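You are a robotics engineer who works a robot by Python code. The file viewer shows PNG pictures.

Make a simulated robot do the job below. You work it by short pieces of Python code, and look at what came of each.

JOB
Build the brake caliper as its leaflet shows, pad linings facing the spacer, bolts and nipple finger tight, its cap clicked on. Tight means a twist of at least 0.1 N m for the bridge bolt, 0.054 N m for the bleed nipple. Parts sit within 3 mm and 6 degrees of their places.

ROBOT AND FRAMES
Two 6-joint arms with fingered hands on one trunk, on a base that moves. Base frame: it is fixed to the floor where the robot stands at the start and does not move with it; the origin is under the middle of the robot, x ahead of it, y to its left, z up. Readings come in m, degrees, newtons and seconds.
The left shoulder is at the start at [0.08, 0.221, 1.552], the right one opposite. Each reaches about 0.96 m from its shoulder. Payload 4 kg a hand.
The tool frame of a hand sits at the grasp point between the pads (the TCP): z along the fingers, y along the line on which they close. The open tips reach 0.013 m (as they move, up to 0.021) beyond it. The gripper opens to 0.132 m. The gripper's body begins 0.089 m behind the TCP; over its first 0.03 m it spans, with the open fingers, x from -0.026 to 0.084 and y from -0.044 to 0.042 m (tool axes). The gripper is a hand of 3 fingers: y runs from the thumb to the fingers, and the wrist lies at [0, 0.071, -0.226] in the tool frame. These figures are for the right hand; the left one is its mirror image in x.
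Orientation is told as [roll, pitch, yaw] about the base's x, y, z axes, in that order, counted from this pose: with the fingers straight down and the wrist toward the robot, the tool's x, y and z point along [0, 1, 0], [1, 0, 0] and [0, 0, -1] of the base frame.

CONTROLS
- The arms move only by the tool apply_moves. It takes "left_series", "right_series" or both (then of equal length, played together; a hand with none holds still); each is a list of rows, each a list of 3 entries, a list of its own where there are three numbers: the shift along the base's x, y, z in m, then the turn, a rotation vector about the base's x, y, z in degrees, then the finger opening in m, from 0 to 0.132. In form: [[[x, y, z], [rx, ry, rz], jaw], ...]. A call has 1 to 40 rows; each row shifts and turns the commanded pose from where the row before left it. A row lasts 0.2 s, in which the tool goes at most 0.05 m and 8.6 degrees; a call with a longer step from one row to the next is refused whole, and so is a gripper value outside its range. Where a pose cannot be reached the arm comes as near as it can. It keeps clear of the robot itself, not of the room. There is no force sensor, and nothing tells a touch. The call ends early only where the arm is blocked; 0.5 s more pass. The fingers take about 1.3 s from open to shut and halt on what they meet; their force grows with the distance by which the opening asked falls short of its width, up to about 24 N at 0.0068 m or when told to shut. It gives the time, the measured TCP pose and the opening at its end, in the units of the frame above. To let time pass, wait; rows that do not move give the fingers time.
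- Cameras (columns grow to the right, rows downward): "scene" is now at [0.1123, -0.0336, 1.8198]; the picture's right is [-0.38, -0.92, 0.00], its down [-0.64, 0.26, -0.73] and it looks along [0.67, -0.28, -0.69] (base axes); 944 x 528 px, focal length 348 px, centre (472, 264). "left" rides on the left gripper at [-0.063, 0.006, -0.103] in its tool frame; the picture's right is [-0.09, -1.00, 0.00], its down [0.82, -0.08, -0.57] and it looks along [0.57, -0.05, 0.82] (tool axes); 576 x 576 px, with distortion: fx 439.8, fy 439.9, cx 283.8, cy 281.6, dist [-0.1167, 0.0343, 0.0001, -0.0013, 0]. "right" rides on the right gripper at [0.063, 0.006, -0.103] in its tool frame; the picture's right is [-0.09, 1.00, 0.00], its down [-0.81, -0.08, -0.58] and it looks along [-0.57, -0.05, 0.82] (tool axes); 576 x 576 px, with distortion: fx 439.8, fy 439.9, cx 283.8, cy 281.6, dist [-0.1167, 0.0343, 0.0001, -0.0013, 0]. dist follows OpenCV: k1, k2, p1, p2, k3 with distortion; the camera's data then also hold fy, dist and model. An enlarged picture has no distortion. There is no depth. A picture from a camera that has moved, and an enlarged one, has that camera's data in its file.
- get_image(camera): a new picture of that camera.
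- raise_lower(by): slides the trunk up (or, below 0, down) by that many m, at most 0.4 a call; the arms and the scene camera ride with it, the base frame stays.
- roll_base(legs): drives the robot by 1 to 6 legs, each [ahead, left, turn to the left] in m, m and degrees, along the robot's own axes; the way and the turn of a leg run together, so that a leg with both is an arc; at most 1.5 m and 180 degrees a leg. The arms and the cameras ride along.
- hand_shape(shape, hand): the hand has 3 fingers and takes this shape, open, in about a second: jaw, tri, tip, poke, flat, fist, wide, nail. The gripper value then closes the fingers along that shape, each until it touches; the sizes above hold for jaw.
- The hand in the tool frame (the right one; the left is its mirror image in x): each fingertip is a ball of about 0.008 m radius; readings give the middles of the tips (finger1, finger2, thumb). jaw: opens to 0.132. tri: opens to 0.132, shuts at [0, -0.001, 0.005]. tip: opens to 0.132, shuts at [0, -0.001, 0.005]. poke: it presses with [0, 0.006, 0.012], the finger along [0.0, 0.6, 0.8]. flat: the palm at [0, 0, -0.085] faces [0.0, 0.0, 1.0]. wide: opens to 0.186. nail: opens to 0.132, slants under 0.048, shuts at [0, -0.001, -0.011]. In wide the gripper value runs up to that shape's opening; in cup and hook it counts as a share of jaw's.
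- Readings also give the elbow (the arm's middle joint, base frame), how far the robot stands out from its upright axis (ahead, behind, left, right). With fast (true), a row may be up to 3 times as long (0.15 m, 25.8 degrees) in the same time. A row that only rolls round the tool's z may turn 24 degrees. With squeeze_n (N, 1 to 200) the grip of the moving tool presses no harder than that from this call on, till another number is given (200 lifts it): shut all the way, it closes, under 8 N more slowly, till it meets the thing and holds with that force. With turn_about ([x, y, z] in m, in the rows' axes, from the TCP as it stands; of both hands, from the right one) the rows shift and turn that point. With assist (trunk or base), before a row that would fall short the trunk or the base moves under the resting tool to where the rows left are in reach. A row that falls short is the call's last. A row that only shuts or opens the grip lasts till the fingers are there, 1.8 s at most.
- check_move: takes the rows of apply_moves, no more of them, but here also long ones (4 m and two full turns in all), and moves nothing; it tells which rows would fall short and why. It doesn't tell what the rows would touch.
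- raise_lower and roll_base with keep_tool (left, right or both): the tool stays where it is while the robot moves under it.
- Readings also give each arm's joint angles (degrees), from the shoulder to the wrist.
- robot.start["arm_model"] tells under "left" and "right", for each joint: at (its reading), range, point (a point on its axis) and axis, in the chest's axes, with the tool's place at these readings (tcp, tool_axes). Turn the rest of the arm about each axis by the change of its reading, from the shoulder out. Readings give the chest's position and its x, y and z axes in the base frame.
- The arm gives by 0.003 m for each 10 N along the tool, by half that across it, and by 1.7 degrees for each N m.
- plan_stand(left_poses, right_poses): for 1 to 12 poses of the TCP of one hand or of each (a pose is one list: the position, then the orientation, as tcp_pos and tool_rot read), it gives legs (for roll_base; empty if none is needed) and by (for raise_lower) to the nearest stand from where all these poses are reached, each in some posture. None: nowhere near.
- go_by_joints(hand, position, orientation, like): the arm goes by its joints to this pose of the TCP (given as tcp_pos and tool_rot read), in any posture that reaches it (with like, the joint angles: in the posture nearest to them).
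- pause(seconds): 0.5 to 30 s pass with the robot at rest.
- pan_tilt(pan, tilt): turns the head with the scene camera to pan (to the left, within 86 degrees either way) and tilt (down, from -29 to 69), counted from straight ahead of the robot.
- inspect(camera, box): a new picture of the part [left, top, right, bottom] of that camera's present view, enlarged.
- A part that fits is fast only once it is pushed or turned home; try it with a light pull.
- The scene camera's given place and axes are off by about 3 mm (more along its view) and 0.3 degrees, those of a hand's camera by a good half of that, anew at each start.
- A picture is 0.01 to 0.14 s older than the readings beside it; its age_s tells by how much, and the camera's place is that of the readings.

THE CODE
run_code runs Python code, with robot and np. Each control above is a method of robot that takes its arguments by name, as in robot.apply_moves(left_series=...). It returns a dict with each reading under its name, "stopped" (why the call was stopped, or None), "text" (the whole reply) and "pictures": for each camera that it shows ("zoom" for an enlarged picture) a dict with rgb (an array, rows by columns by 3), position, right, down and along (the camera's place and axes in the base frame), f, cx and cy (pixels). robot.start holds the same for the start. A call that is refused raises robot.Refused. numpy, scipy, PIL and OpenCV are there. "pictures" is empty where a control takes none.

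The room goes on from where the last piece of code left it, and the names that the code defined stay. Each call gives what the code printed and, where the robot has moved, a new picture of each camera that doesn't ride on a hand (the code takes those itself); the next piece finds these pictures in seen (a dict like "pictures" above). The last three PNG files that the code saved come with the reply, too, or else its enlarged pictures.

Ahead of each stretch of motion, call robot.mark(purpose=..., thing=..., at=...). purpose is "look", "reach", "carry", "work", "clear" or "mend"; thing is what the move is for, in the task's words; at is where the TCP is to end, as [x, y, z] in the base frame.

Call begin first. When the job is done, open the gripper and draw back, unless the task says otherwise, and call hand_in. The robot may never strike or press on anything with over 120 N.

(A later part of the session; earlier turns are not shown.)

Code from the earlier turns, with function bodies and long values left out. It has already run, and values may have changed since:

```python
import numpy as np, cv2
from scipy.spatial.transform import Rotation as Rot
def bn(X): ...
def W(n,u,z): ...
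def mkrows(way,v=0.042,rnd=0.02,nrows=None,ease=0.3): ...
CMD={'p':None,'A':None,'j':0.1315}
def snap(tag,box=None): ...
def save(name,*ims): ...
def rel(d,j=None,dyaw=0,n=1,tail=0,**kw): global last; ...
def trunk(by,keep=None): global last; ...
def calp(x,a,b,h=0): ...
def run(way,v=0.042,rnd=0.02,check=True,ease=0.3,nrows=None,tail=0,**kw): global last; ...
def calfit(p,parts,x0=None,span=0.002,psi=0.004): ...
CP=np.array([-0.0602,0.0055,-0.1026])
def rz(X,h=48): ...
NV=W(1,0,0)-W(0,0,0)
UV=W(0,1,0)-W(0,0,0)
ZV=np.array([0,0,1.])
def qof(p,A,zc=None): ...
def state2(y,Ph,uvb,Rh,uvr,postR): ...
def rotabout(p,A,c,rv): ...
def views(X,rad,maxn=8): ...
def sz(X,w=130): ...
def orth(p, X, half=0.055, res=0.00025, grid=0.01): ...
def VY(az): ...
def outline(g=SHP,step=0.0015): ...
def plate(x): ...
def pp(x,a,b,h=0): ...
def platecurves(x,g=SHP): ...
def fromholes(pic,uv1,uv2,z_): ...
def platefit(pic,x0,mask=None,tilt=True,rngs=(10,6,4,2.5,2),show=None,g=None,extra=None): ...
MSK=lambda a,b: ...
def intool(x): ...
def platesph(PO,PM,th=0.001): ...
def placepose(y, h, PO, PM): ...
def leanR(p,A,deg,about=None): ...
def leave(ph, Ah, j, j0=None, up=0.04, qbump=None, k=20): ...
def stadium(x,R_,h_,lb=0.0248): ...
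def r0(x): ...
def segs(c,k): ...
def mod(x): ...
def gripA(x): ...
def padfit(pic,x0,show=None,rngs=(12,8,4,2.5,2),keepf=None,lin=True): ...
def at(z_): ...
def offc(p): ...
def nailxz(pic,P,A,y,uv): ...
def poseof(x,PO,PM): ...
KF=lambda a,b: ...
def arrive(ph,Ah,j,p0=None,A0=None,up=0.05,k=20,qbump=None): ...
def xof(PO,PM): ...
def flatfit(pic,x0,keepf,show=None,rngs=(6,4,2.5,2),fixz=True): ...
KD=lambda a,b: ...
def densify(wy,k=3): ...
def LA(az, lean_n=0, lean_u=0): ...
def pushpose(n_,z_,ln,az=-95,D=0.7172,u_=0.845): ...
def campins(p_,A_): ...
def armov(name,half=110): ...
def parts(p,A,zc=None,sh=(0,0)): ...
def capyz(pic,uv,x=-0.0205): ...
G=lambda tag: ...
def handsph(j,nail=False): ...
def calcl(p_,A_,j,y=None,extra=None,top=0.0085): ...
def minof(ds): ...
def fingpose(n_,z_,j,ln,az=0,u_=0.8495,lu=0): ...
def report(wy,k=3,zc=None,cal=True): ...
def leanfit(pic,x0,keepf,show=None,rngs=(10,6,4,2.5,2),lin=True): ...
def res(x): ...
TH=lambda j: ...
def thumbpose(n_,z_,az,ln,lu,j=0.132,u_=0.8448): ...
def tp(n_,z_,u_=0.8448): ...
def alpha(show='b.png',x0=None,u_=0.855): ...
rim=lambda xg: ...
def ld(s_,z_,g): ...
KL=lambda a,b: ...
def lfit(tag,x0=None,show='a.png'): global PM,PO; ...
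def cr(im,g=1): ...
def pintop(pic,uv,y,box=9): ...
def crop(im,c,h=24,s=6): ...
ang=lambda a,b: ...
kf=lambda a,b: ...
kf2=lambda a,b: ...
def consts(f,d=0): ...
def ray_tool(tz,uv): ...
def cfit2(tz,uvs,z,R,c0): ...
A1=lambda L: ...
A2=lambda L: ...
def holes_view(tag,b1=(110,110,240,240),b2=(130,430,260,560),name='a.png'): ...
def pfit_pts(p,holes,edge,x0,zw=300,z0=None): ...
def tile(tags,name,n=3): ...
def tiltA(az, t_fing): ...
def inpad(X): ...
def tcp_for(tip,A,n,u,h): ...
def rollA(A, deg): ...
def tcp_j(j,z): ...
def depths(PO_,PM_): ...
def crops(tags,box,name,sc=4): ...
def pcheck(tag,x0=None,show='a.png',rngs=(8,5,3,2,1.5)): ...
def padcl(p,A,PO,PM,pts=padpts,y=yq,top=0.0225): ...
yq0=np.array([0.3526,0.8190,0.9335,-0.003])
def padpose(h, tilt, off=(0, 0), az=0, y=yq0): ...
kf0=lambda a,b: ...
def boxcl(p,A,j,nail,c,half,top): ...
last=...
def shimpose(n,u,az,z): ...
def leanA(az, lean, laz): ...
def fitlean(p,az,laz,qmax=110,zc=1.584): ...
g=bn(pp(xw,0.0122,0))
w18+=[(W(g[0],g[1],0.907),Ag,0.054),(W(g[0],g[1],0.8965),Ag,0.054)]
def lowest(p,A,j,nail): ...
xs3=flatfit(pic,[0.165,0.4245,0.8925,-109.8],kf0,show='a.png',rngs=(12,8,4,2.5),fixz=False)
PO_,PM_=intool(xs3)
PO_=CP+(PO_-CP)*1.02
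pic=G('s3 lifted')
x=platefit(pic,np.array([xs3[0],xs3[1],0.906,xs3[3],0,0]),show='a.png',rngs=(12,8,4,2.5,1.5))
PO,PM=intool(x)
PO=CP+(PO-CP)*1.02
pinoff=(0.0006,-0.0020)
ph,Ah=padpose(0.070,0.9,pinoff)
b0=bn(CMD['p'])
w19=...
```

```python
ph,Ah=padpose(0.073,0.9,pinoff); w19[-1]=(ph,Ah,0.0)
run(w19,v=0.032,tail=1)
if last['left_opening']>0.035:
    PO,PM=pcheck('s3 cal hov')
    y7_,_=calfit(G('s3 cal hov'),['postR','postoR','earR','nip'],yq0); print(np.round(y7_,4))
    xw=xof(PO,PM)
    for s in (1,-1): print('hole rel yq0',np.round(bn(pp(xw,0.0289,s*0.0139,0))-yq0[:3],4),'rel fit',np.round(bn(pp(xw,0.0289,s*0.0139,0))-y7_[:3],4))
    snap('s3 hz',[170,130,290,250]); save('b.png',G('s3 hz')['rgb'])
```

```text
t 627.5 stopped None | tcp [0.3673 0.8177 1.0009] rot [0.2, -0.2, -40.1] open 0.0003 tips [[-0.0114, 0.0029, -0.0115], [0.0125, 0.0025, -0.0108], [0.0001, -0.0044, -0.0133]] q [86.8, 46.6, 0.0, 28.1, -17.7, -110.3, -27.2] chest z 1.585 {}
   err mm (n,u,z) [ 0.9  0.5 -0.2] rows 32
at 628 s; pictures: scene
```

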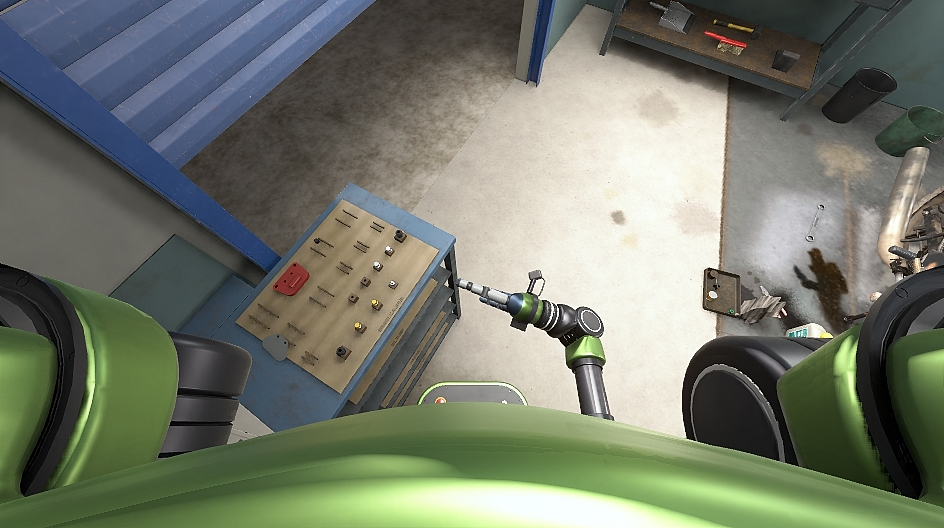

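```python
s=sz(W(0.25,0.53,0.89),w=70); save('a.png',s['rgb']); S3s=s
a=rz(W(0.25,0.53,0.89),h=55); save('b.png',a['rgb'])
st=G('s3 lifted'); 
rw=mkrows([(st['cmd'],st['cmdA'],0.0)]+w19,v=0.032)
rw=rw[0] if isinstance(rw,tuple) else rw
p=st['cmd'].copy(); A=st['cmdA'].copy()
for r in rw[:22]:
    p=p+np.array(r[0]); A=Rot.from_rotvec(np.radians(r[1])).as_matrix()@A
    print(np.round(bn(p),3),round(np.linalg.norm(r[0]),4),round(np.linalg.norm(r[1]),1),r[2],np.round(qof(p,A,1.585),1))
```

```text
[0.163 0.414 0.907] 0.0073 0.0 0.0 [ 22.6  -8.    0.   91.5 -38.6 -96.3 -72.2]
[0.166 0.418 0.916] 0.0107 0.0 0.0 [ 23.5  -8.2   0.   93.3 -38.9 -96.9 -73.9]
[0.171 0.424 0.924] 0.011 0.3 0.0 [ 24.8  -8.3   0.   94.7 -39.1 -97.3 -75.6]
[0.179 0.435 0.929] 0.0151 1.5 0.0 [ 27.4  -8.1   0.   95.4 -39.3 -97.3 -77. ]
[0.19  0.45  0.934] 0.0183 1.7 0.0 [ 30.6  -7.7   0.   95.8 -39.6 -96.9 -78.7]
[0.201 0.466 0.939] 0.0208 1.9 0.0 [ 34.2  -7.    0.   96.  -39.8 -96.6 -80.5]
[0.215 0.485 0.944] 0.0232 2.2 0.0 [ 38.1  -6.    0.   95.9 -39.9 -96.2 -82.4]
[0.23  0.506 0.951] 0.0269 2.5 0.0 [ 42.4  -4.6   0.   95.6 -40.1 -95.9 -84.5]
[0.246 0.528 0.957] 0.0281 3.3 0.0 [ 46.6  -2.6   0.   94.5 -40.1 -96.  -85.7]
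[0.264 0.553 0.963] 0.0318 5.2 0.0 [ 51.    0.4   0.   92.3 -40.1 -97.1 -85.6]
[0.282 0.577 0.969] 0.0305 5.0 0.0 [ 54.9   3.6   0.   89.6 -40.1 -98.2 -85. ]
[0.301 0.602 0.975] 0.0318 5.2 0.0 [ 58.7   7.2   0.   86.2 -40.  -99.3 -84. ]
[0.317 0.626 0.98 ] 0.029 5.1 0.0 [  61.9   10.7    0.    82.6  -39.9 -100.4  -82.5]
[0.325 0.646 0.983] 0.0222 5.3 0.0 [  64.6   13.2    0.    79.8  -39.6 -101.8  -80.2]
[0.332 0.667 0.985] 0.0222 5.5 0.0 [  67.2   15.7    0.    76.7  -39.2 -103.2  -77.7]
[0.339 0.687 0.988] 0.0213 5.3 0.0 [  69.7   18.3    0.    73.4  -38.6 -104.4  -75. ]
[0.345 0.708 0.991] 0.0222 5.5 0.0 [  72.2   21.2    0.    69.6  -37.9 -105.6  -71.9]
[0.352 0.728 0.993] 0.0213 5.3 0.0 [  74.4   24.3    0.    65.3  -37.  -106.4  -68.7]
[0.359 0.748 0.996] 0.021 5.3 0.0 [  76.6   27.6    0.    60.6  -35.9 -107.1  -65.2]
[0.362 0.761 0.997] 0.0139 5.5 0.0 [  78.2   30.1    0.    56.6  -34.5 -108.2  -61. ]
[0.362 0.771 0.998] 0.0092 5.3 0.0 [  79.4   32.1    0.    53.4  -32.8 -109.4  -56.8]
[0.363 0.78  0.998] 0.0096 5.5 0.0 [  80.7   34.2    0.    49.9  -30.9 -110.3  -52.2]
at 630 s; pictures: a.png, b.png
```

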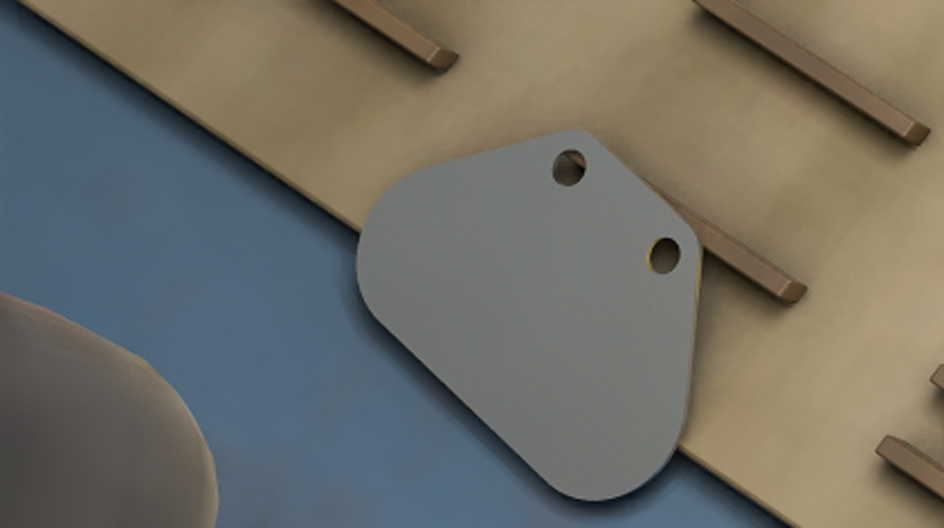

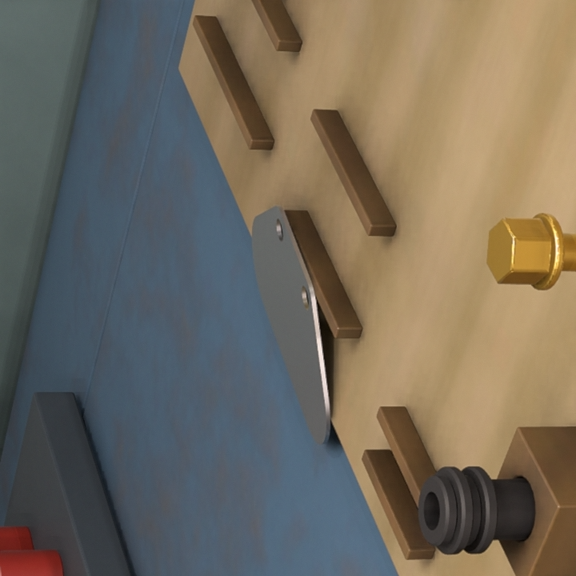

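```python
x,e=pfit_pts(S3s,[(1,(568,167)),(-1,(664,256))],[(580,129),(500,150),(420,172),(375,205),(357,260),(375,310),(460,395),(545,478),(595,500),(650,480),(685,425),(695,330),(700,240),(645,185)],np.array([0.235,0.535,0.892,-100,0,-14]),zw=1500)
print(np.round(x,4),e); xs3=x
g=bn(pp(x,0.0122,0)); Ah2=tiltA(x[3],13); h2=W(g[0]+0.004,g[1]+0.001,0.888)-Ah2[:,2]*0.035
w20=[(W(0.365,0.802,0.999),LA(-15),0.015),(W(0.361,0.755,0.997),LA(-42),0.03),(W(0.318,0.625,0.98),LA(-76),0.05),(W(0.255,0.555,0.95),tiltA(x[3]+4,9),0.056),(h2,Ah2,0.056)]
report(w20,k=2); print([round(float(parts(p,A)['hand']),3) for p,A,j in densify(w20,2)])
```

```text
[  0.2343   0.5349   0.8919 -98.1268   2.169  -14.2835] 2.6577898845457226
q6 [111, 111, 110, 107, 104, 100, 96, 91, 88, 86]
D [706, 699, 681, 662, 621, 589, 564, 545, 548, 553]
fore [92, 81, 61, 52, 60, 95, 88, 90, 96, 103]
{'house': 0.054, 'stack': 0.0462, 'pins': 0.0111, 'posts': 0.021, 'boss': 0.0698, 'ears': 0.0582, 'base': 0.0756, 'rib': 0.0998, 'board': 0.0021, 'wall': 0.0289}
[0.127, 0.126, 0.126, 0.125, 0.108, 0.099, 0.088, 0.091, 0.097, 0.103]
at 630 s; pictures: none, as the robot has not moved
```

```python
robot.mark(purpose='mend',thing='second shim',at=[float(v) for v in h2])
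run(w20,v=0.045,tail=1)
snap('s3 re hov'); pic=G('s3 re hov')
x=platefit(pic,xs3+np.array([0.004,0.001,0,0,0,0]),show='a.png',rngs=(14,8,4,2.5,1.5)); print(np.round(x,4)); xs3=x
PO_,PM_=intool(x)
snap('s3 re z',[170,110,330,290]); save('b.png',G('s3 re z')['rgb'])
```

```text
t 634.6 stopped None | tcp [0.2375 0.5322 0.9231] rot [-0.2, -13.3, -138.7] open 0.0559 tips [[-0.0125, 0.0364, -0.0047], [0.0123, 0.0359, -0.0055], [0.0005, -0.037, -0.0075]] q [56.4, -4.0, 0.0, 92.0, -26.6, -86.3, -93.3] chest z 1.5837 {}
   err mm (n,u,z) [-0.3  0.3  1. ] rows 19
  fit med px 0.23, inliers 221/221
[  0.2399   0.5356   0.8934 -98.2234   1.8199 -13.3189]
origin [ 0.0016 -0.0102  0.0271] holes [0.0154 0.0187 0.0265] [-0.0124  0.0186  0.0274] normal [-0.031 -0.006 -1.   ] a [-0.005  1.    -0.006]
at 635 s; pictures: scene, a.png, b.png
```

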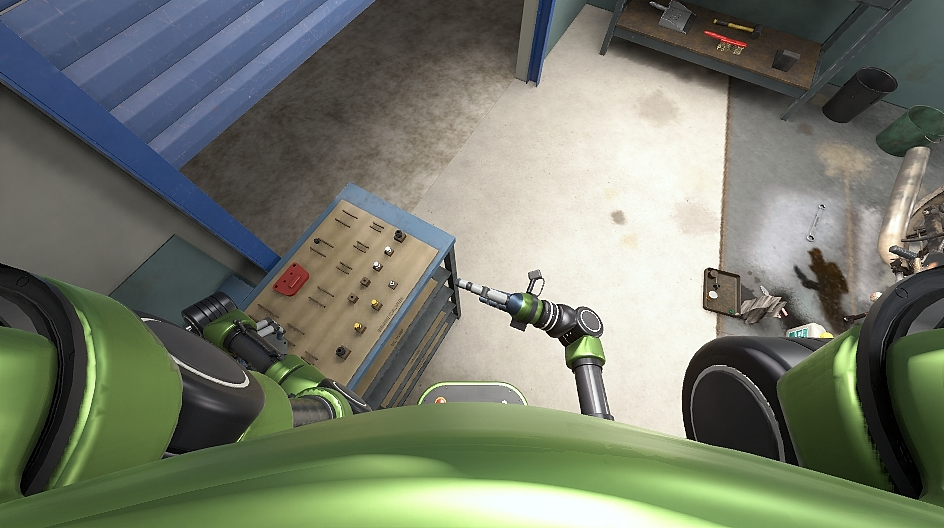

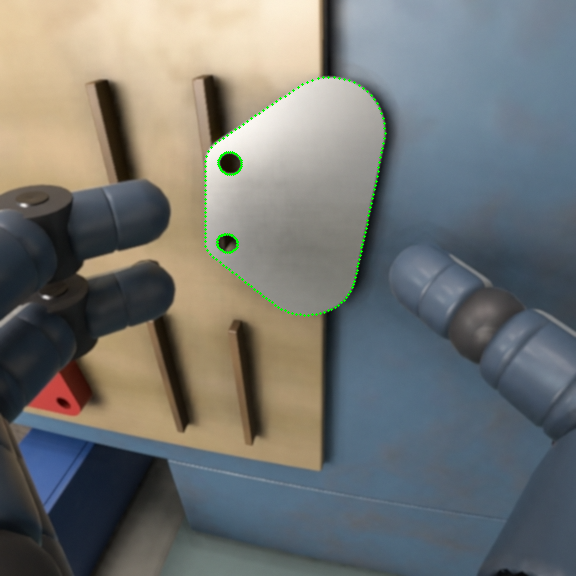

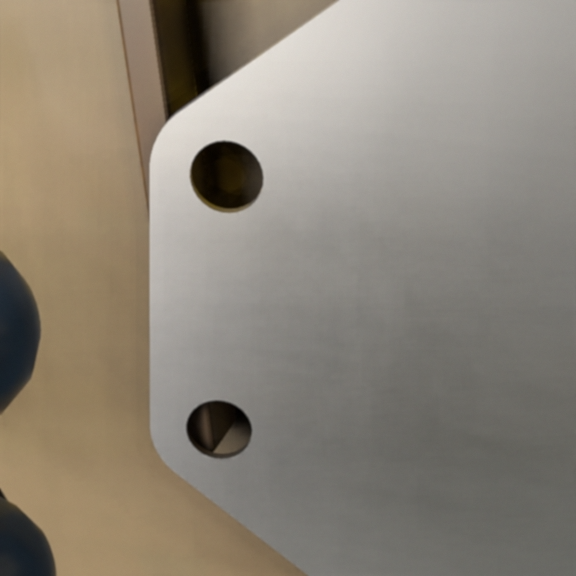

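```python
PO_=CP+(PO_-CP)*(1+0.0021/(PO_[2]-CP[2])); xw=xof(PO_,PM_); print(np.round(xw,4))
th=np.radians(0.6)
PMs=np.c_[[0,np.cos(th),-np.sin(th)],[1,0,0],[0,-np.sin(th),-np.cos(th)]]; POs=np.array([0.0,-0.0145,-0.0055])
pg,Ag=poseof(xw,POs,PMs); print(np.round(bn(pg),4),parts(pg,Ag))
robot.mark(purpose='reach',thing='second shim',at=[float(v) for v in pg])
run([(pg-Ag[:,2]*0.018,Ag,0.053),(pg-Ag[:,2]*0.004,Ag,0.053)],v=0.012,tail=2)
snap('s3 re low'); pic=G('s3 re low')
x=platefit(pic,xs3,show='a.png',rngs=(8,4,2.5,1.5)); print(np.round(x,4)); xs3=x
PO_,PM_=intool(x); PO_=CP+(PO_-CP)*1.02; print(PO_); print(depths(PO_,PM_))
```

```text
[  0.2409   0.5352   0.8913 -98.4397   1.8451 -13.3155]
[0.2387 0.52   0.8891] {'fore': np.float64(0.12940678079302137), 'wr': np.float64(0.12906579535999343), 'hand': np.float64(0.12153503333711627), 'q6': np.float64(80.99238117897941), 'D': np.float64(0.5768500884765315)}
t 636.0 stopped None | tcp [0.2388 0.5202 0.8937] rot [1.5, -13.1, -139.3] open 0.0536 tips [[-0.0122, 0.0349, -0.0074], [0.0112, 0.0337, -0.0074], [0.0, -0.0363, -0.0074]] q [54.4, -3.7, 0.0, 86.7, -27.1, -81.2, -88.7] chest z 1.5837 {}
   err mm (n,u,z) [ 0.1 -0.7  0.7] rows 6
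  fit med px 0.24, inliers 205/221
[  0.2384   0.5359   0.893  -98.3232   1.8018 -13.2896]
origin [-0.0025 -0.0144 -0.0032] holes [ 0.0114  0.0144 -0.0035] [-0.0164  0.0145 -0.0035] normal [ 0.   -0.01 -1.  ] a [ 0.002  1.    -0.01 ]
[-0.0014 -0.0148 -0.0013]
[[ 49.8 -10.9   5.6]
 [ 48.6  12.5   5.7]
 [-21.4   1.4   6.4]]
at 636 s; pictures: scene, a.png
```

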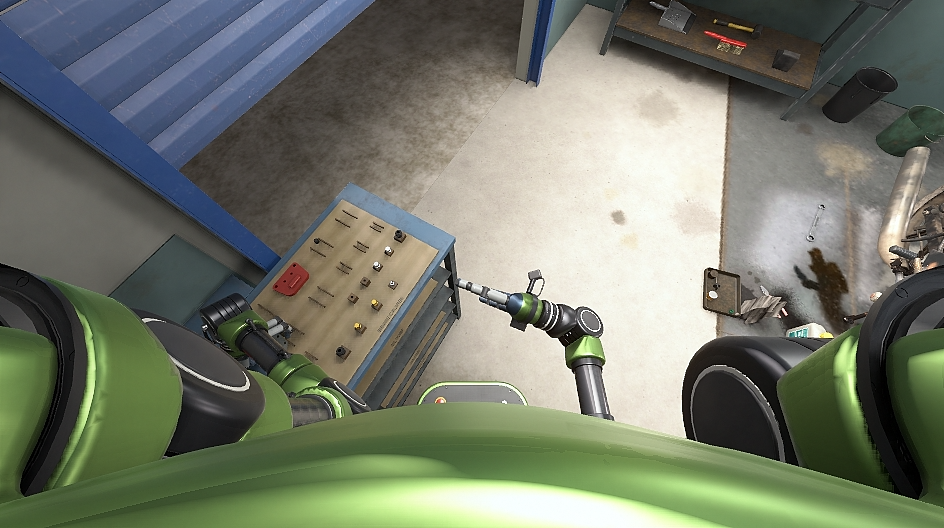

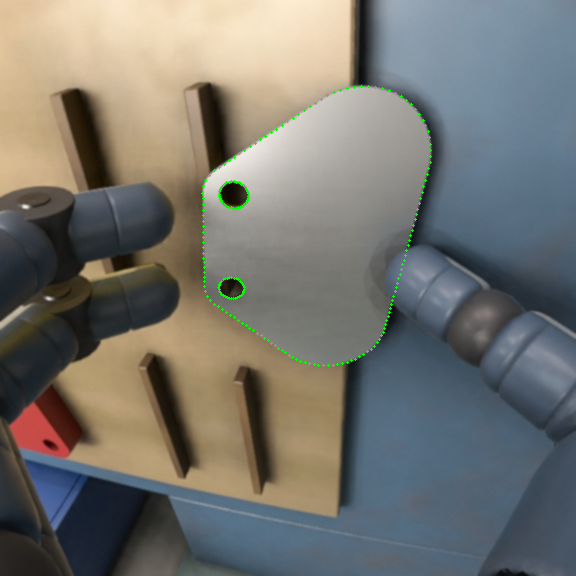

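```python
def trel(dx,dy,dz,**kw):
    d=CMD['A']@np.array([dx,dy,dz]); return rel([d@NV,d@UV,d[2]],**kw)
trel(-0.001,-0.0018,0.0012,j=0.050,n=1,tail=0,squeeze_n=6)
trel(0,0,0.0013,j=0.046,n=1,tail=0,squeeze_n=6)
trel(0,0,0.0013,j=0.0,n=1,tail=3,squeeze_n=6)
snap('s3 re pinch'); pic=G('s3 re pinch')
x=platefit(pic,xs3,show='a.png',rngs=(10,6,4,2.5,1.5)); print(np.round(x,4))
PO,PM=intool(x); PO=CP+(PO-CP)*1.02; print(PO); print(depths(PO,PM))
```

```text
t 636.8 stopped None | tcp [0.238  0.5227 0.8916] rot [1.5, -13.1, -139.3] open 0.0515 tips [[-0.0127, 0.0309, -0.0084], [0.012, 0.0303, -0.0092], [0.0004, -0.03, -0.0102]] q [54.7, -3.7, 0.0, 86.5, -27.2, -80.9, -88.7] chest z 1.5837 {}
   err mm [-0.   0.2  0.2]
t 637.5 stopped None | tcp [0.2381 0.5219 0.889 ] rot [1.5, -13.1, -139.3] open 0.0464 tips [[-0.0115, 0.0309, -0.01], [0.0124, 0.0312, -0.0105], [-0.0002, -0.0316, -0.0121]] q [54.7, -3.8, 0.0, 86.2, -27.2, -80.6, -88.6] chest z 1.5837 {}
   err mm [ 0.1 -0.3 -1.2]
t 638.8 stopped None | tcp [0.238  0.5214 0.8885] rot [1.5, -13.1, -139.3] open 0.0389 tips [[-0.0127, 0.0266, -0.0113], [0.0119, 0.0268, -0.0114], [0.0, -0.0291, -0.0118]] q [54.5, -3.7, 0.0, 86.1, -27.2, -80.6, -88.5] chest z 1.5837 {}
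   err mm [ 0.  -0.5 -0.4]
  fit med px 0.13, inliers 173/221
[  0.2389   0.5349   0.893  -97.1573   1.4543 -13.8512]
origin [-0.0008 -0.0118 -0.0069] holes [ 0.0137  0.0168 -0.0074] [-0.0141  0.0174 -0.0075] normal [ 0.001 -0.019 -1.   ] a [ 0.023  1.    -0.019]
[ 0.0004 -0.0121 -0.005 ]
[[ 38.5 -14.    5.6]
 [ 39.3  10.6   5.7]
 [-16.8  -0.    7.2]]
at 639 s; pictures: scene, a.png
```

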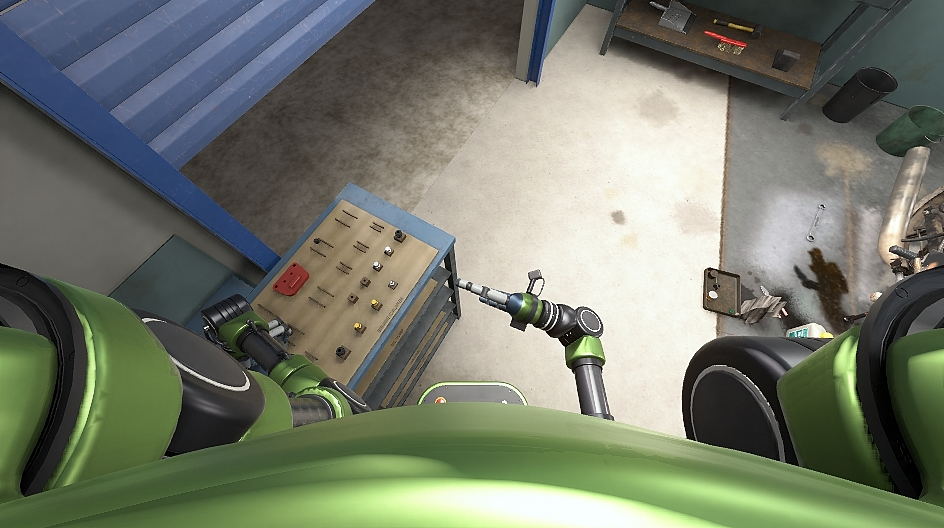

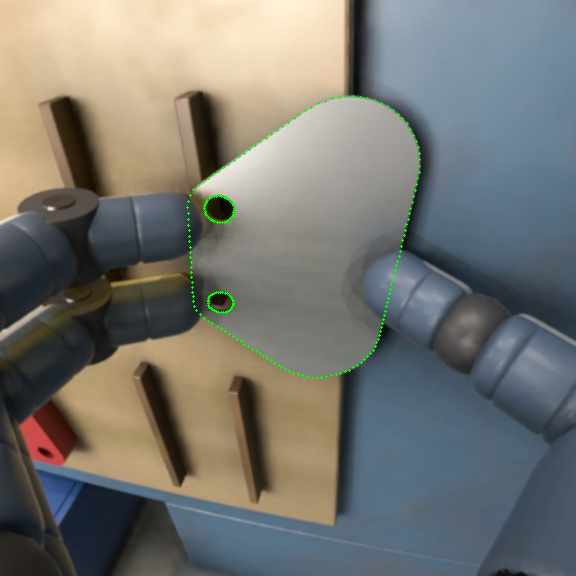

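```python
robot.mark(purpose='carry',thing='second shim',at=[float(v) for v in W(0.365,0.817,0.961)])
trel(0,0,-0.013,n=4,tail=1,squeeze_n=9)
PO,PM=pcheck('s3 re lift')
a=rz(CMD['p']+CMD['A']@np.array([0,0,-0.008]),h=22); save('b.png',a['rgb'])
```

```text
t 640.1 stopped None | tcp [0.2366 0.5229 0.9008] rot [1.4, -13.2, -139.3] open 0.0389 tips [[-0.0127, 0.0266, -0.0113], [0.0119, 0.0268, -0.0114], [0.0, -0.0291, -0.0118]] q [55.0, -4.3, 0.0, 88.7, -27.0, -82.2, -89.8] chest z 1.5837 {}
   err mm [-1.4 -1.9 -0.8]
  fit med px 0.25, inliers 168/221
origin [-0.0006 -0.0118 -0.0071] holes [ 0.0138  0.0169 -0.0075] [-0.014   0.0174 -0.0073] normal [-0.006 -0.01  -1.   ] a [ 0.019  1.    -0.01 ]
PO [ 0.0005 -0.0121 -0.0052]
[[ 38.5 -14.    5.8]
 [ 39.2  10.6   5.7]
 [-16.9  -0.2   6.8]]
at 640 s; pictures: scene, a.png, b.png
```

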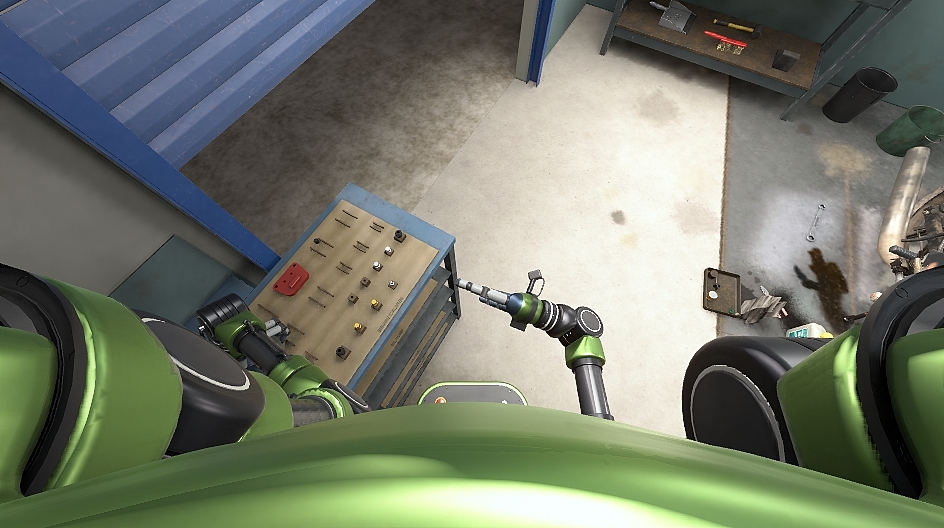

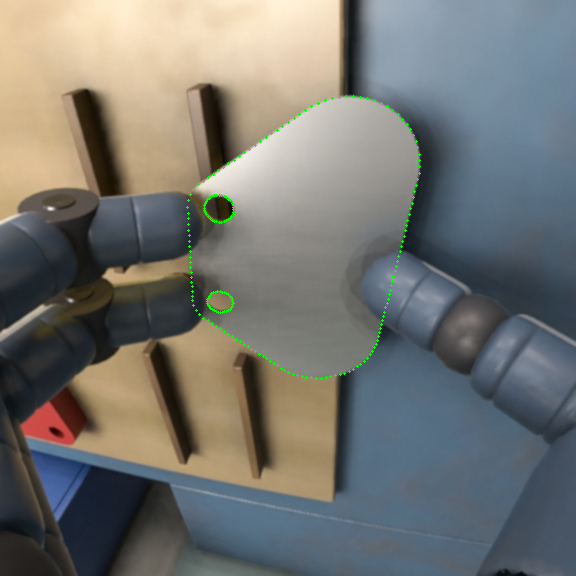

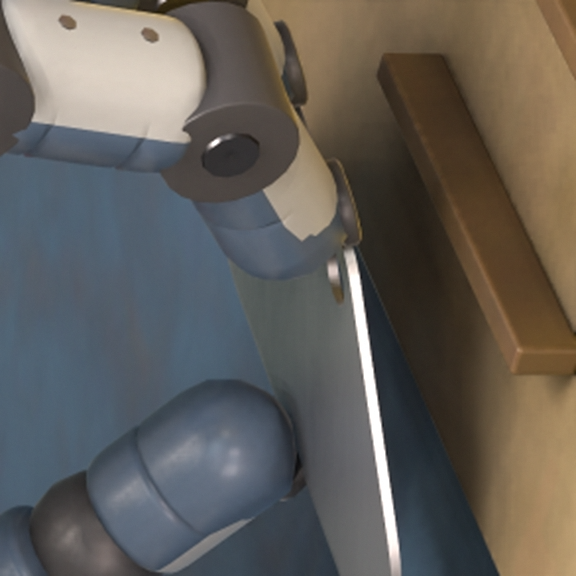

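```python
ph,Ah=padpose(0.073,0.6,pinoff)
b0=bn(CMD['p'])
w21=[(W(0.255,0.545,0.93),tiltA(-94,7),0.0),(W(0.322,0.63,0.965),LA(-76),0.0)]
w21b=[(W(0.361,0.755,0.995),LA(-42),0.0),(W(0.365,0.802,0.999),LA(-15),0.0),(ph,Ah,0.0)]
report([(p,A,0.04) for p,A,j in w21+w21b],k=2,zc=1.584)
run(w21,v=0.019,tail=0)
if last['left_opening']>0.035:
    run(w21b,v=0.021,tail=1)
if last['left_opening']>0.035:
    PO,PM=pcheck('s3 cal hov')
    y7_,_=calfit(G('s3 cal hov'),['postR','postoR','earR','nip'],yq0); print(np.round(y7_,4))
    xw=xof(PO,PM)
    for s in (1,-1): print('hole rel yq0',np.round(bn(pp(xw,0.0289,s*0.0139,0))-yq0[:3],4),'rel fit',np.round(bn(pp(xw,0.0289,s*0.0139,0))-y7_[:3],4))
    snap('s3 hz',[170,130,290,250]); save('b.png',G('s3 hz')['rgb'])
```

```text
q6 [86, 90, 94, 97, 103, 106, 110, 111, 111, 111]
D [563, 562, 579, 603, 629, 664, 682, 700, 706, 712]
fore [110, 108, 99, 88, 56, 51, 61, 81, 91, 103]
{'house': 0.052, 'stack': 0.044, 'pins': 0.014, 'posts': 0.02, 'boss': 0.0652, 'ears': 0.0522, 'base': 0.0669, 'rib': 0.0989, 'board': 0.0065, 'wall': 0.0288}
t 643.7 stopped None | tcp [0.3212 0.6294 0.9654] rot [-0.4, -0.3, -116.6] open 0.0389 tips [[-0.0127, 0.0266, -0.0113], [0.0119, 0.0268, -0.0114], [0.0, -0.0291, -0.0118]] q [63.1, 11.7, 0.0, 79.1, -39.1, -97.6, -82.2] chest z 1.5837 {}
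   err mm (n,u,z) [-0.8 -0.6  0.4] rows 11
t 650.0 stopped None | tcp [0.3645 0.8159 1.0012] rot [-0.6, -0.1, -42.1] open 0.0388 tips [[-0.0127, 0.0266, -0.0113], [0.0119, 0.0268, -0.0114], [0.0, -0.0291, -0.0118]] q [86.8, 45.4, 0.0, 30.5, -18.6, -111.3, -29.8] chest z 1.5857 {}
   err mm (n,u,z) [-0.8 -0.3  0.2] rows 29
  fit med px 0.24, inliers 175/221
origin [-0.0002 -0.012  -0.0072] holes [ 0.014   0.0167 -0.0076] [-0.0138  0.017  -0.0073] normal [-0.013 -0.008 -1.   ] a [ 0.012  1.    -0.008]
PO [ 0.001  -0.0124 -0.0053]
[[ 38.9 -14.1   5.9]
 [ 39.4  10.5   5.6]
 [-16.7  -0.7   6.6]]
  fit med px 0.25, inliers 89/161
[ 0.3541  0.8182  0.933  -0.0013]
hole rel yq0 [0.0294 0.012  0.0732] rel fit [0.0278 0.0129 0.0737]
hole rel yq0 [ 0.0291 -0.0157  0.073 ] rel fit [ 0.0276 -0.0149  0.0735]
at 650 s; pictures: scene, a.png, b.png
```

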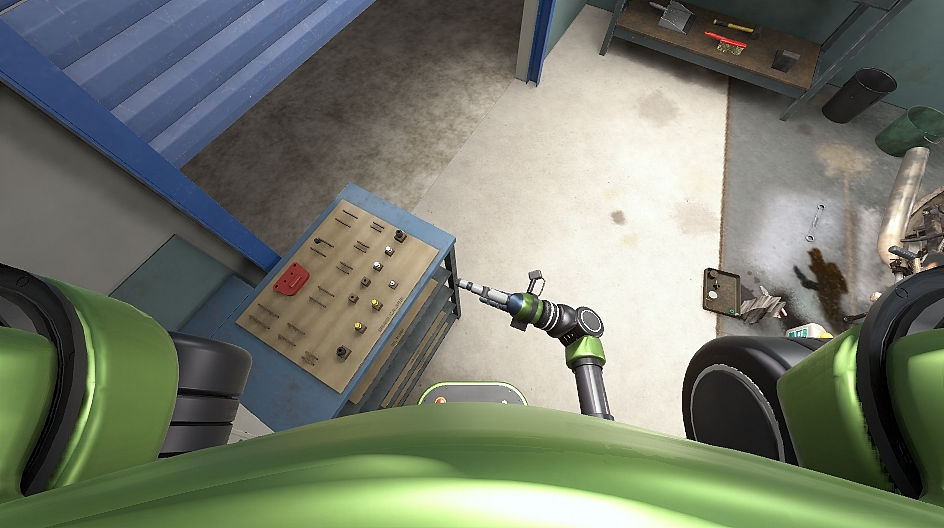

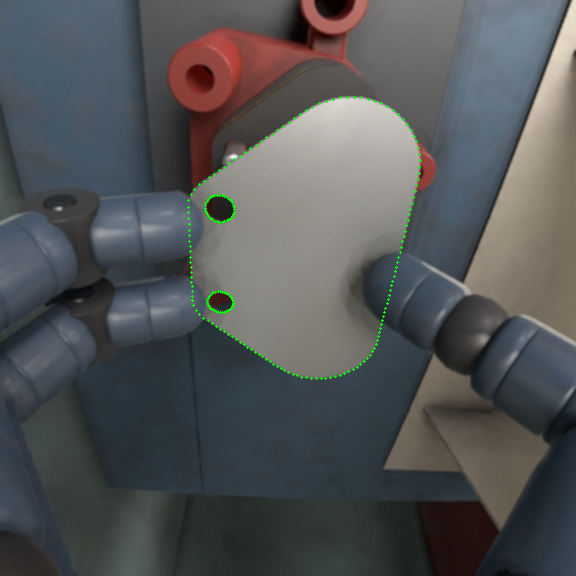

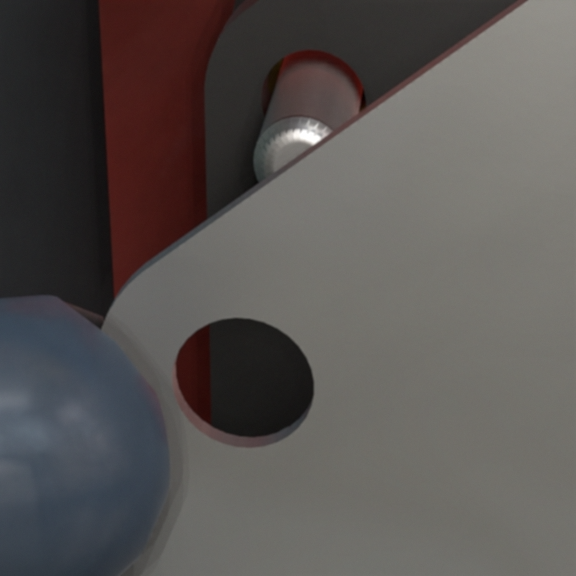

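```python
trunk(-0.026,'right')
snap('s3 th1',[150,180,290,320]); save('b.png',G('s3 th1')['rgb'])
holes_view('s3 th1',(222,55,352,185),(225,435,355,565))
```

```text
t 651.0 stopped None | tcp [0.3649 0.816  0.9749] rot [-0.6, -0.1, -42.3] open 0.0388 tips [[-0.0127, 0.0266, -0.0113], [0.0119, 0.0268, -0.0114], [0.0, -0.0291, -0.0118]] q [86.8, 45.8, 0.0, 29.6, -18.6, -110.8, -29.6] chest z 1.5591 {}
   err mm [-0.4 -0.2 -0.1] [-0.811, 0.029]
at 651 s; pictures: scene, b.png, a.png
```

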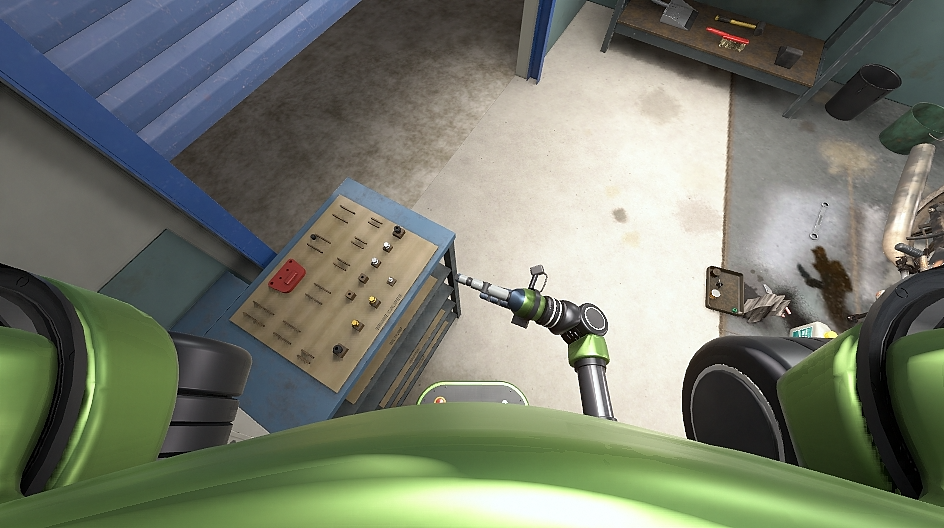

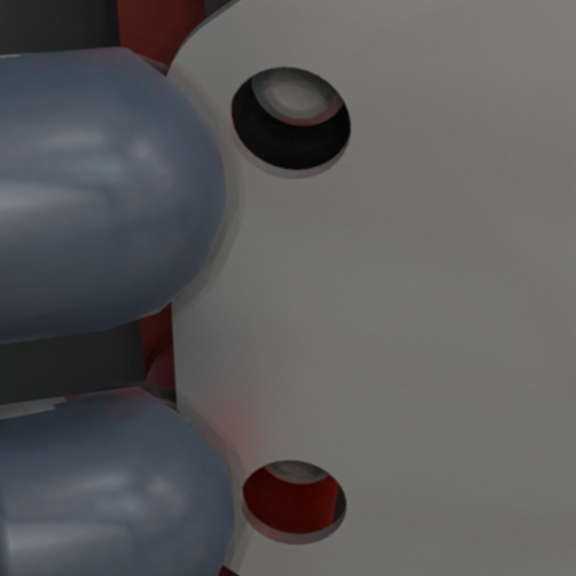

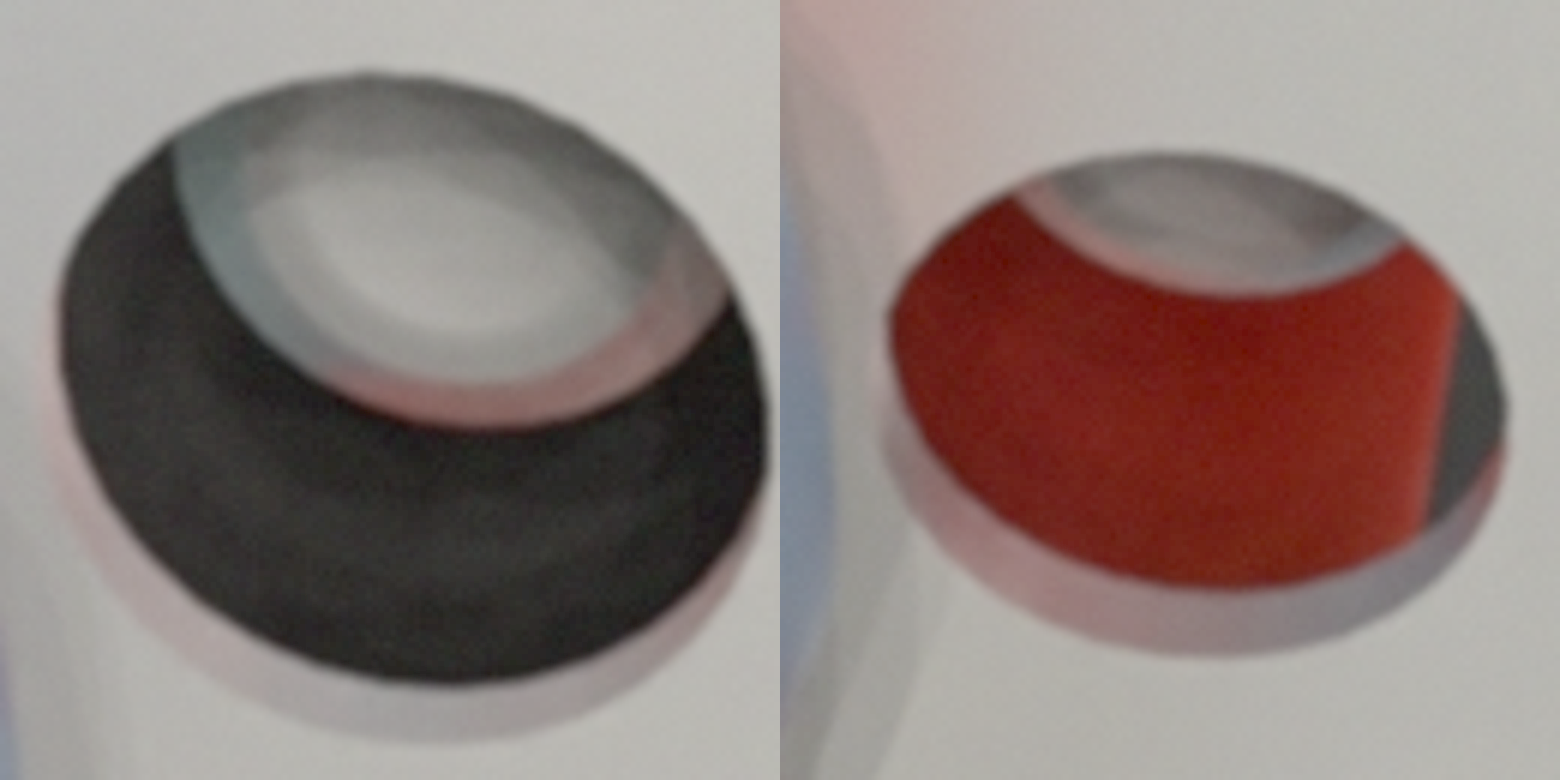

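```python
rel([0.0002,0.0001,-0.0033],n=2,tail=2)
snap('s3 th2',[150,180,290,320])
holes_view('s3 th2',(222,55,352,185),(225,435,355,565))
```

```text
t 651.9 stopped None | tcp [0.3646 0.815  0.9716] rot [-0.6, -0.1, -42.3] open 0.0388 tips [[-0.0127, 0.0266, -0.0113], [0.0119, 0.0268, -0.0114], [0.0, -0.0291, -0.0118]] q [86.8, 46.3, 0.0, 28.1, -18.5, -109.8, -29.3] chest z 1.5592 {}
   err mm [-0.9 -1.3 -0.1]
at 652 s; pictures: scene, a.png
```

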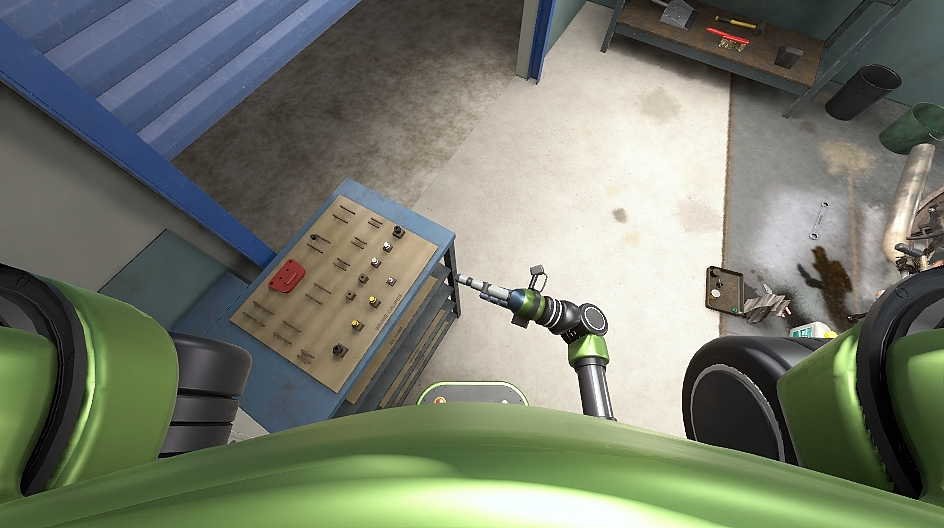

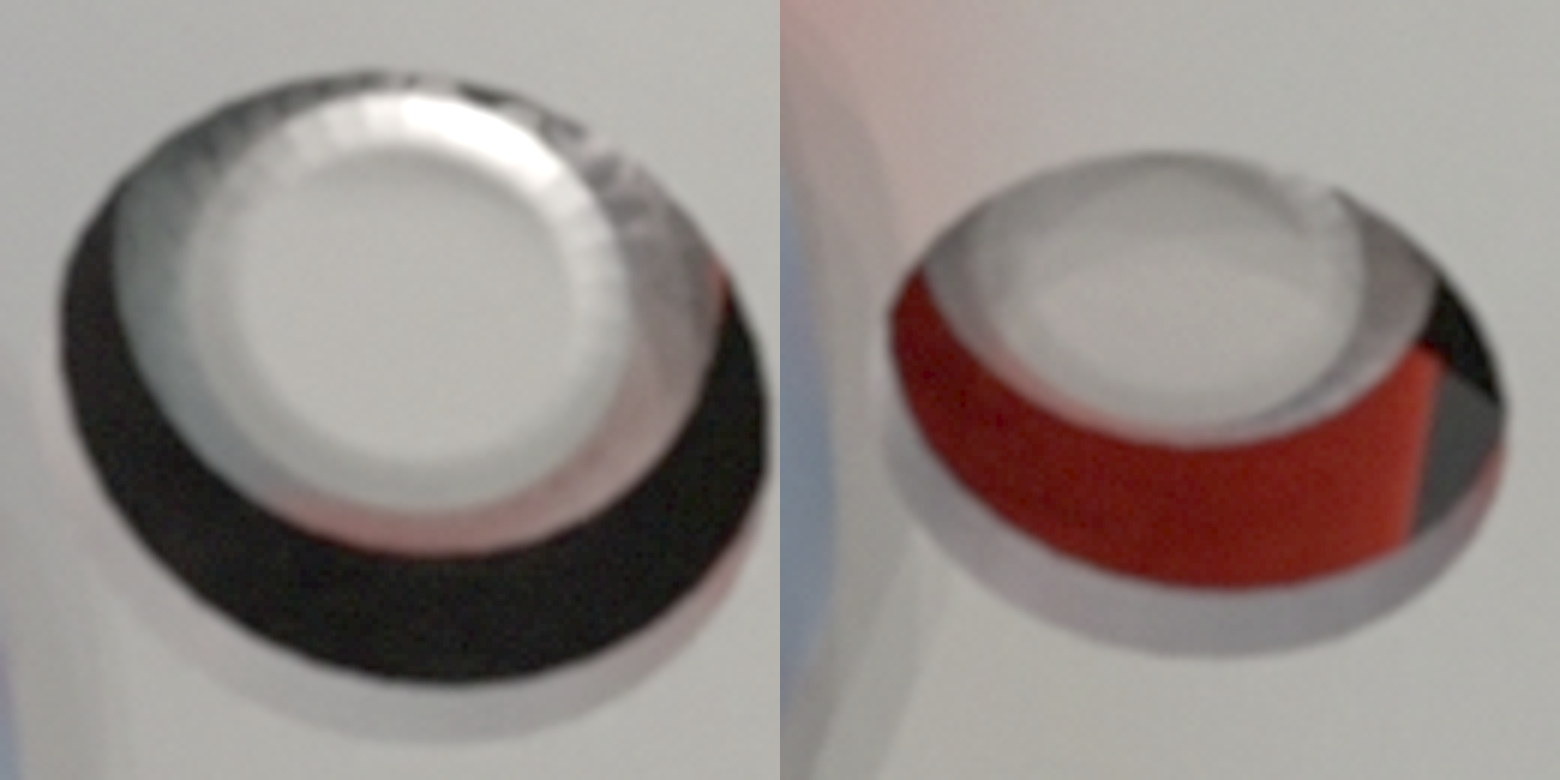

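```python
trunk(-0.0115,'right')
snap('s3 seat'); save('a.png',G('s3 seat')['rgb'])
a=rz(calp(yq0,0,0,0.025),h=26); save('b.png',a['rgb'])
```

```text
t 653.0 stopped None | tcp [0.3649 0.8168 0.9611] rot [-0.6, -0.1, -42.3] open 0.0387 tips [[-0.0127, 0.0266, -0.0113], [0.0119, 0.0268, -0.0114], [0.0, -0.0291, -0.0118]] q [86.8, 46.3, 0.0, 28.2, -18.5, -109.9, -29.4] chest z 1.5466 {}
   err mm [-0.6  0.5  0.9] [-0.8, 0.04]
at 653 s; pictures: scene, a.png, b.png
```

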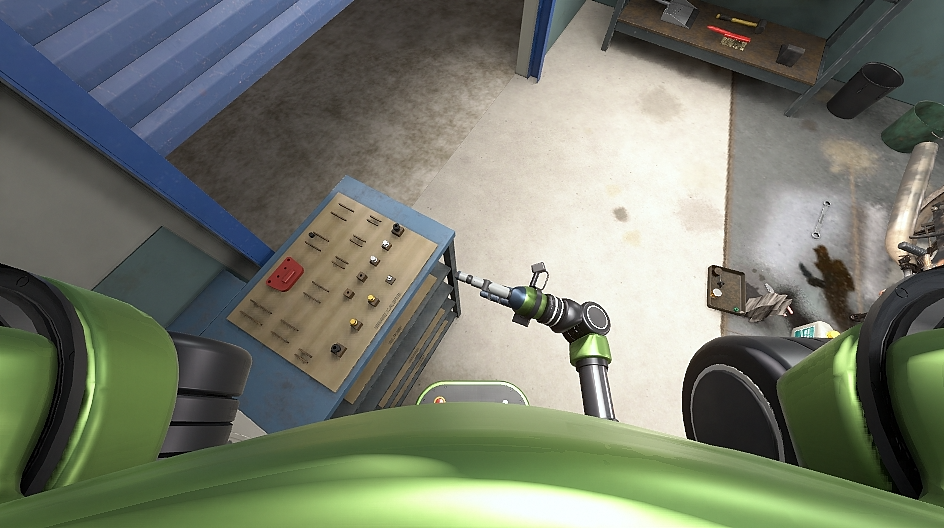

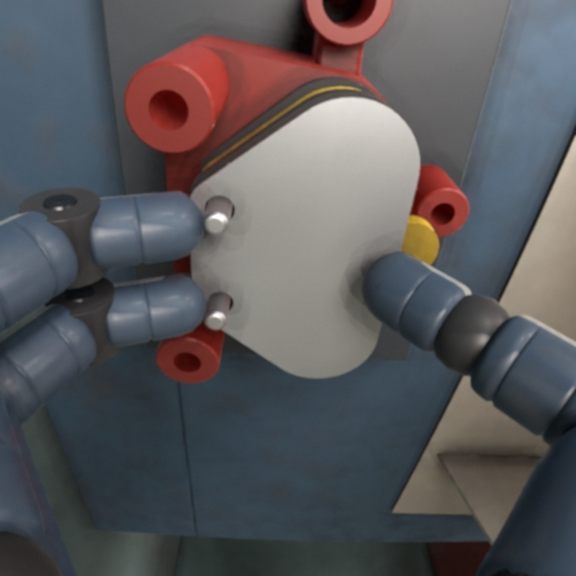

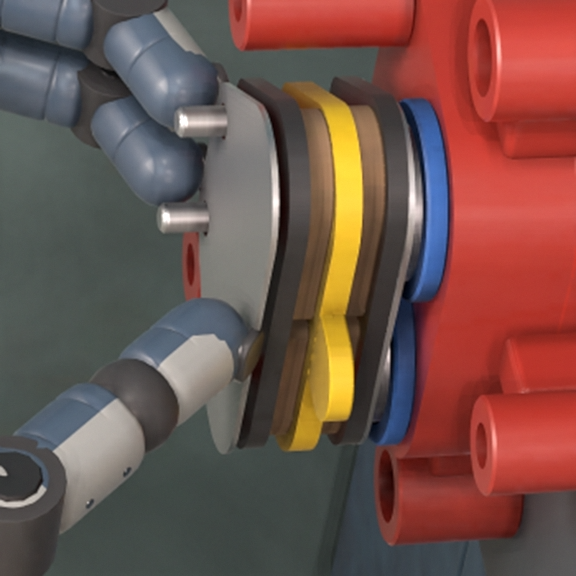

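```python
robot.mark(purpose='clear',thing='second shim',at=[float(v) for v in CMD['p']+ZV*0.04])
rel([0,0,0.001],j=0.052,n=1,tail=3)
snap('s3 released'); pic=G('s3 released')
y8_,_=calfit(pic,['postR','postoR','earR','postL','nip'],yq0); print(np.round(y8_,4))
x=platefit(pic,np.r_[yq0[0],yq0[1]-0.002,yq0[2]+0.033,0,0,0],show='a.png',rngs=(8,5,3,2)); print(np.round(x,4), np.round(x[:3]-y8_[:3],4))
a=rz(calp(yq0,0,0,0.025),h=26); save('b.png',a['rgb'])
```

```text
t 654.1 stopped None | tcp [0.3647 0.8164 0.9616] rot [-0.6, -0.1, -42.3] open 0.052 tips [[-0.0115, 0.0337, -0.0094], [0.0122, 0.0338, -0.0071], [0.0004, -0.0346, -0.009]] q [86.8, 46.0, 0.0, 28.8, -18.5, -110.3, -29.5] chest z 1.5466 {}
   err mm [-0.8  0.2  0.4]
  fit med px 0.27, inliers 145/206
[ 0.3549  0.8184  0.9332 -0.0036]
  fit med px 0.05, inliers 189/221
[ 0.354   0.8163  0.9657 -0.7222  0.0719 -0.1371] [-0.0008 -0.0021  0.0325]
at 654 s; pictures: scene, a.png, b.png
```

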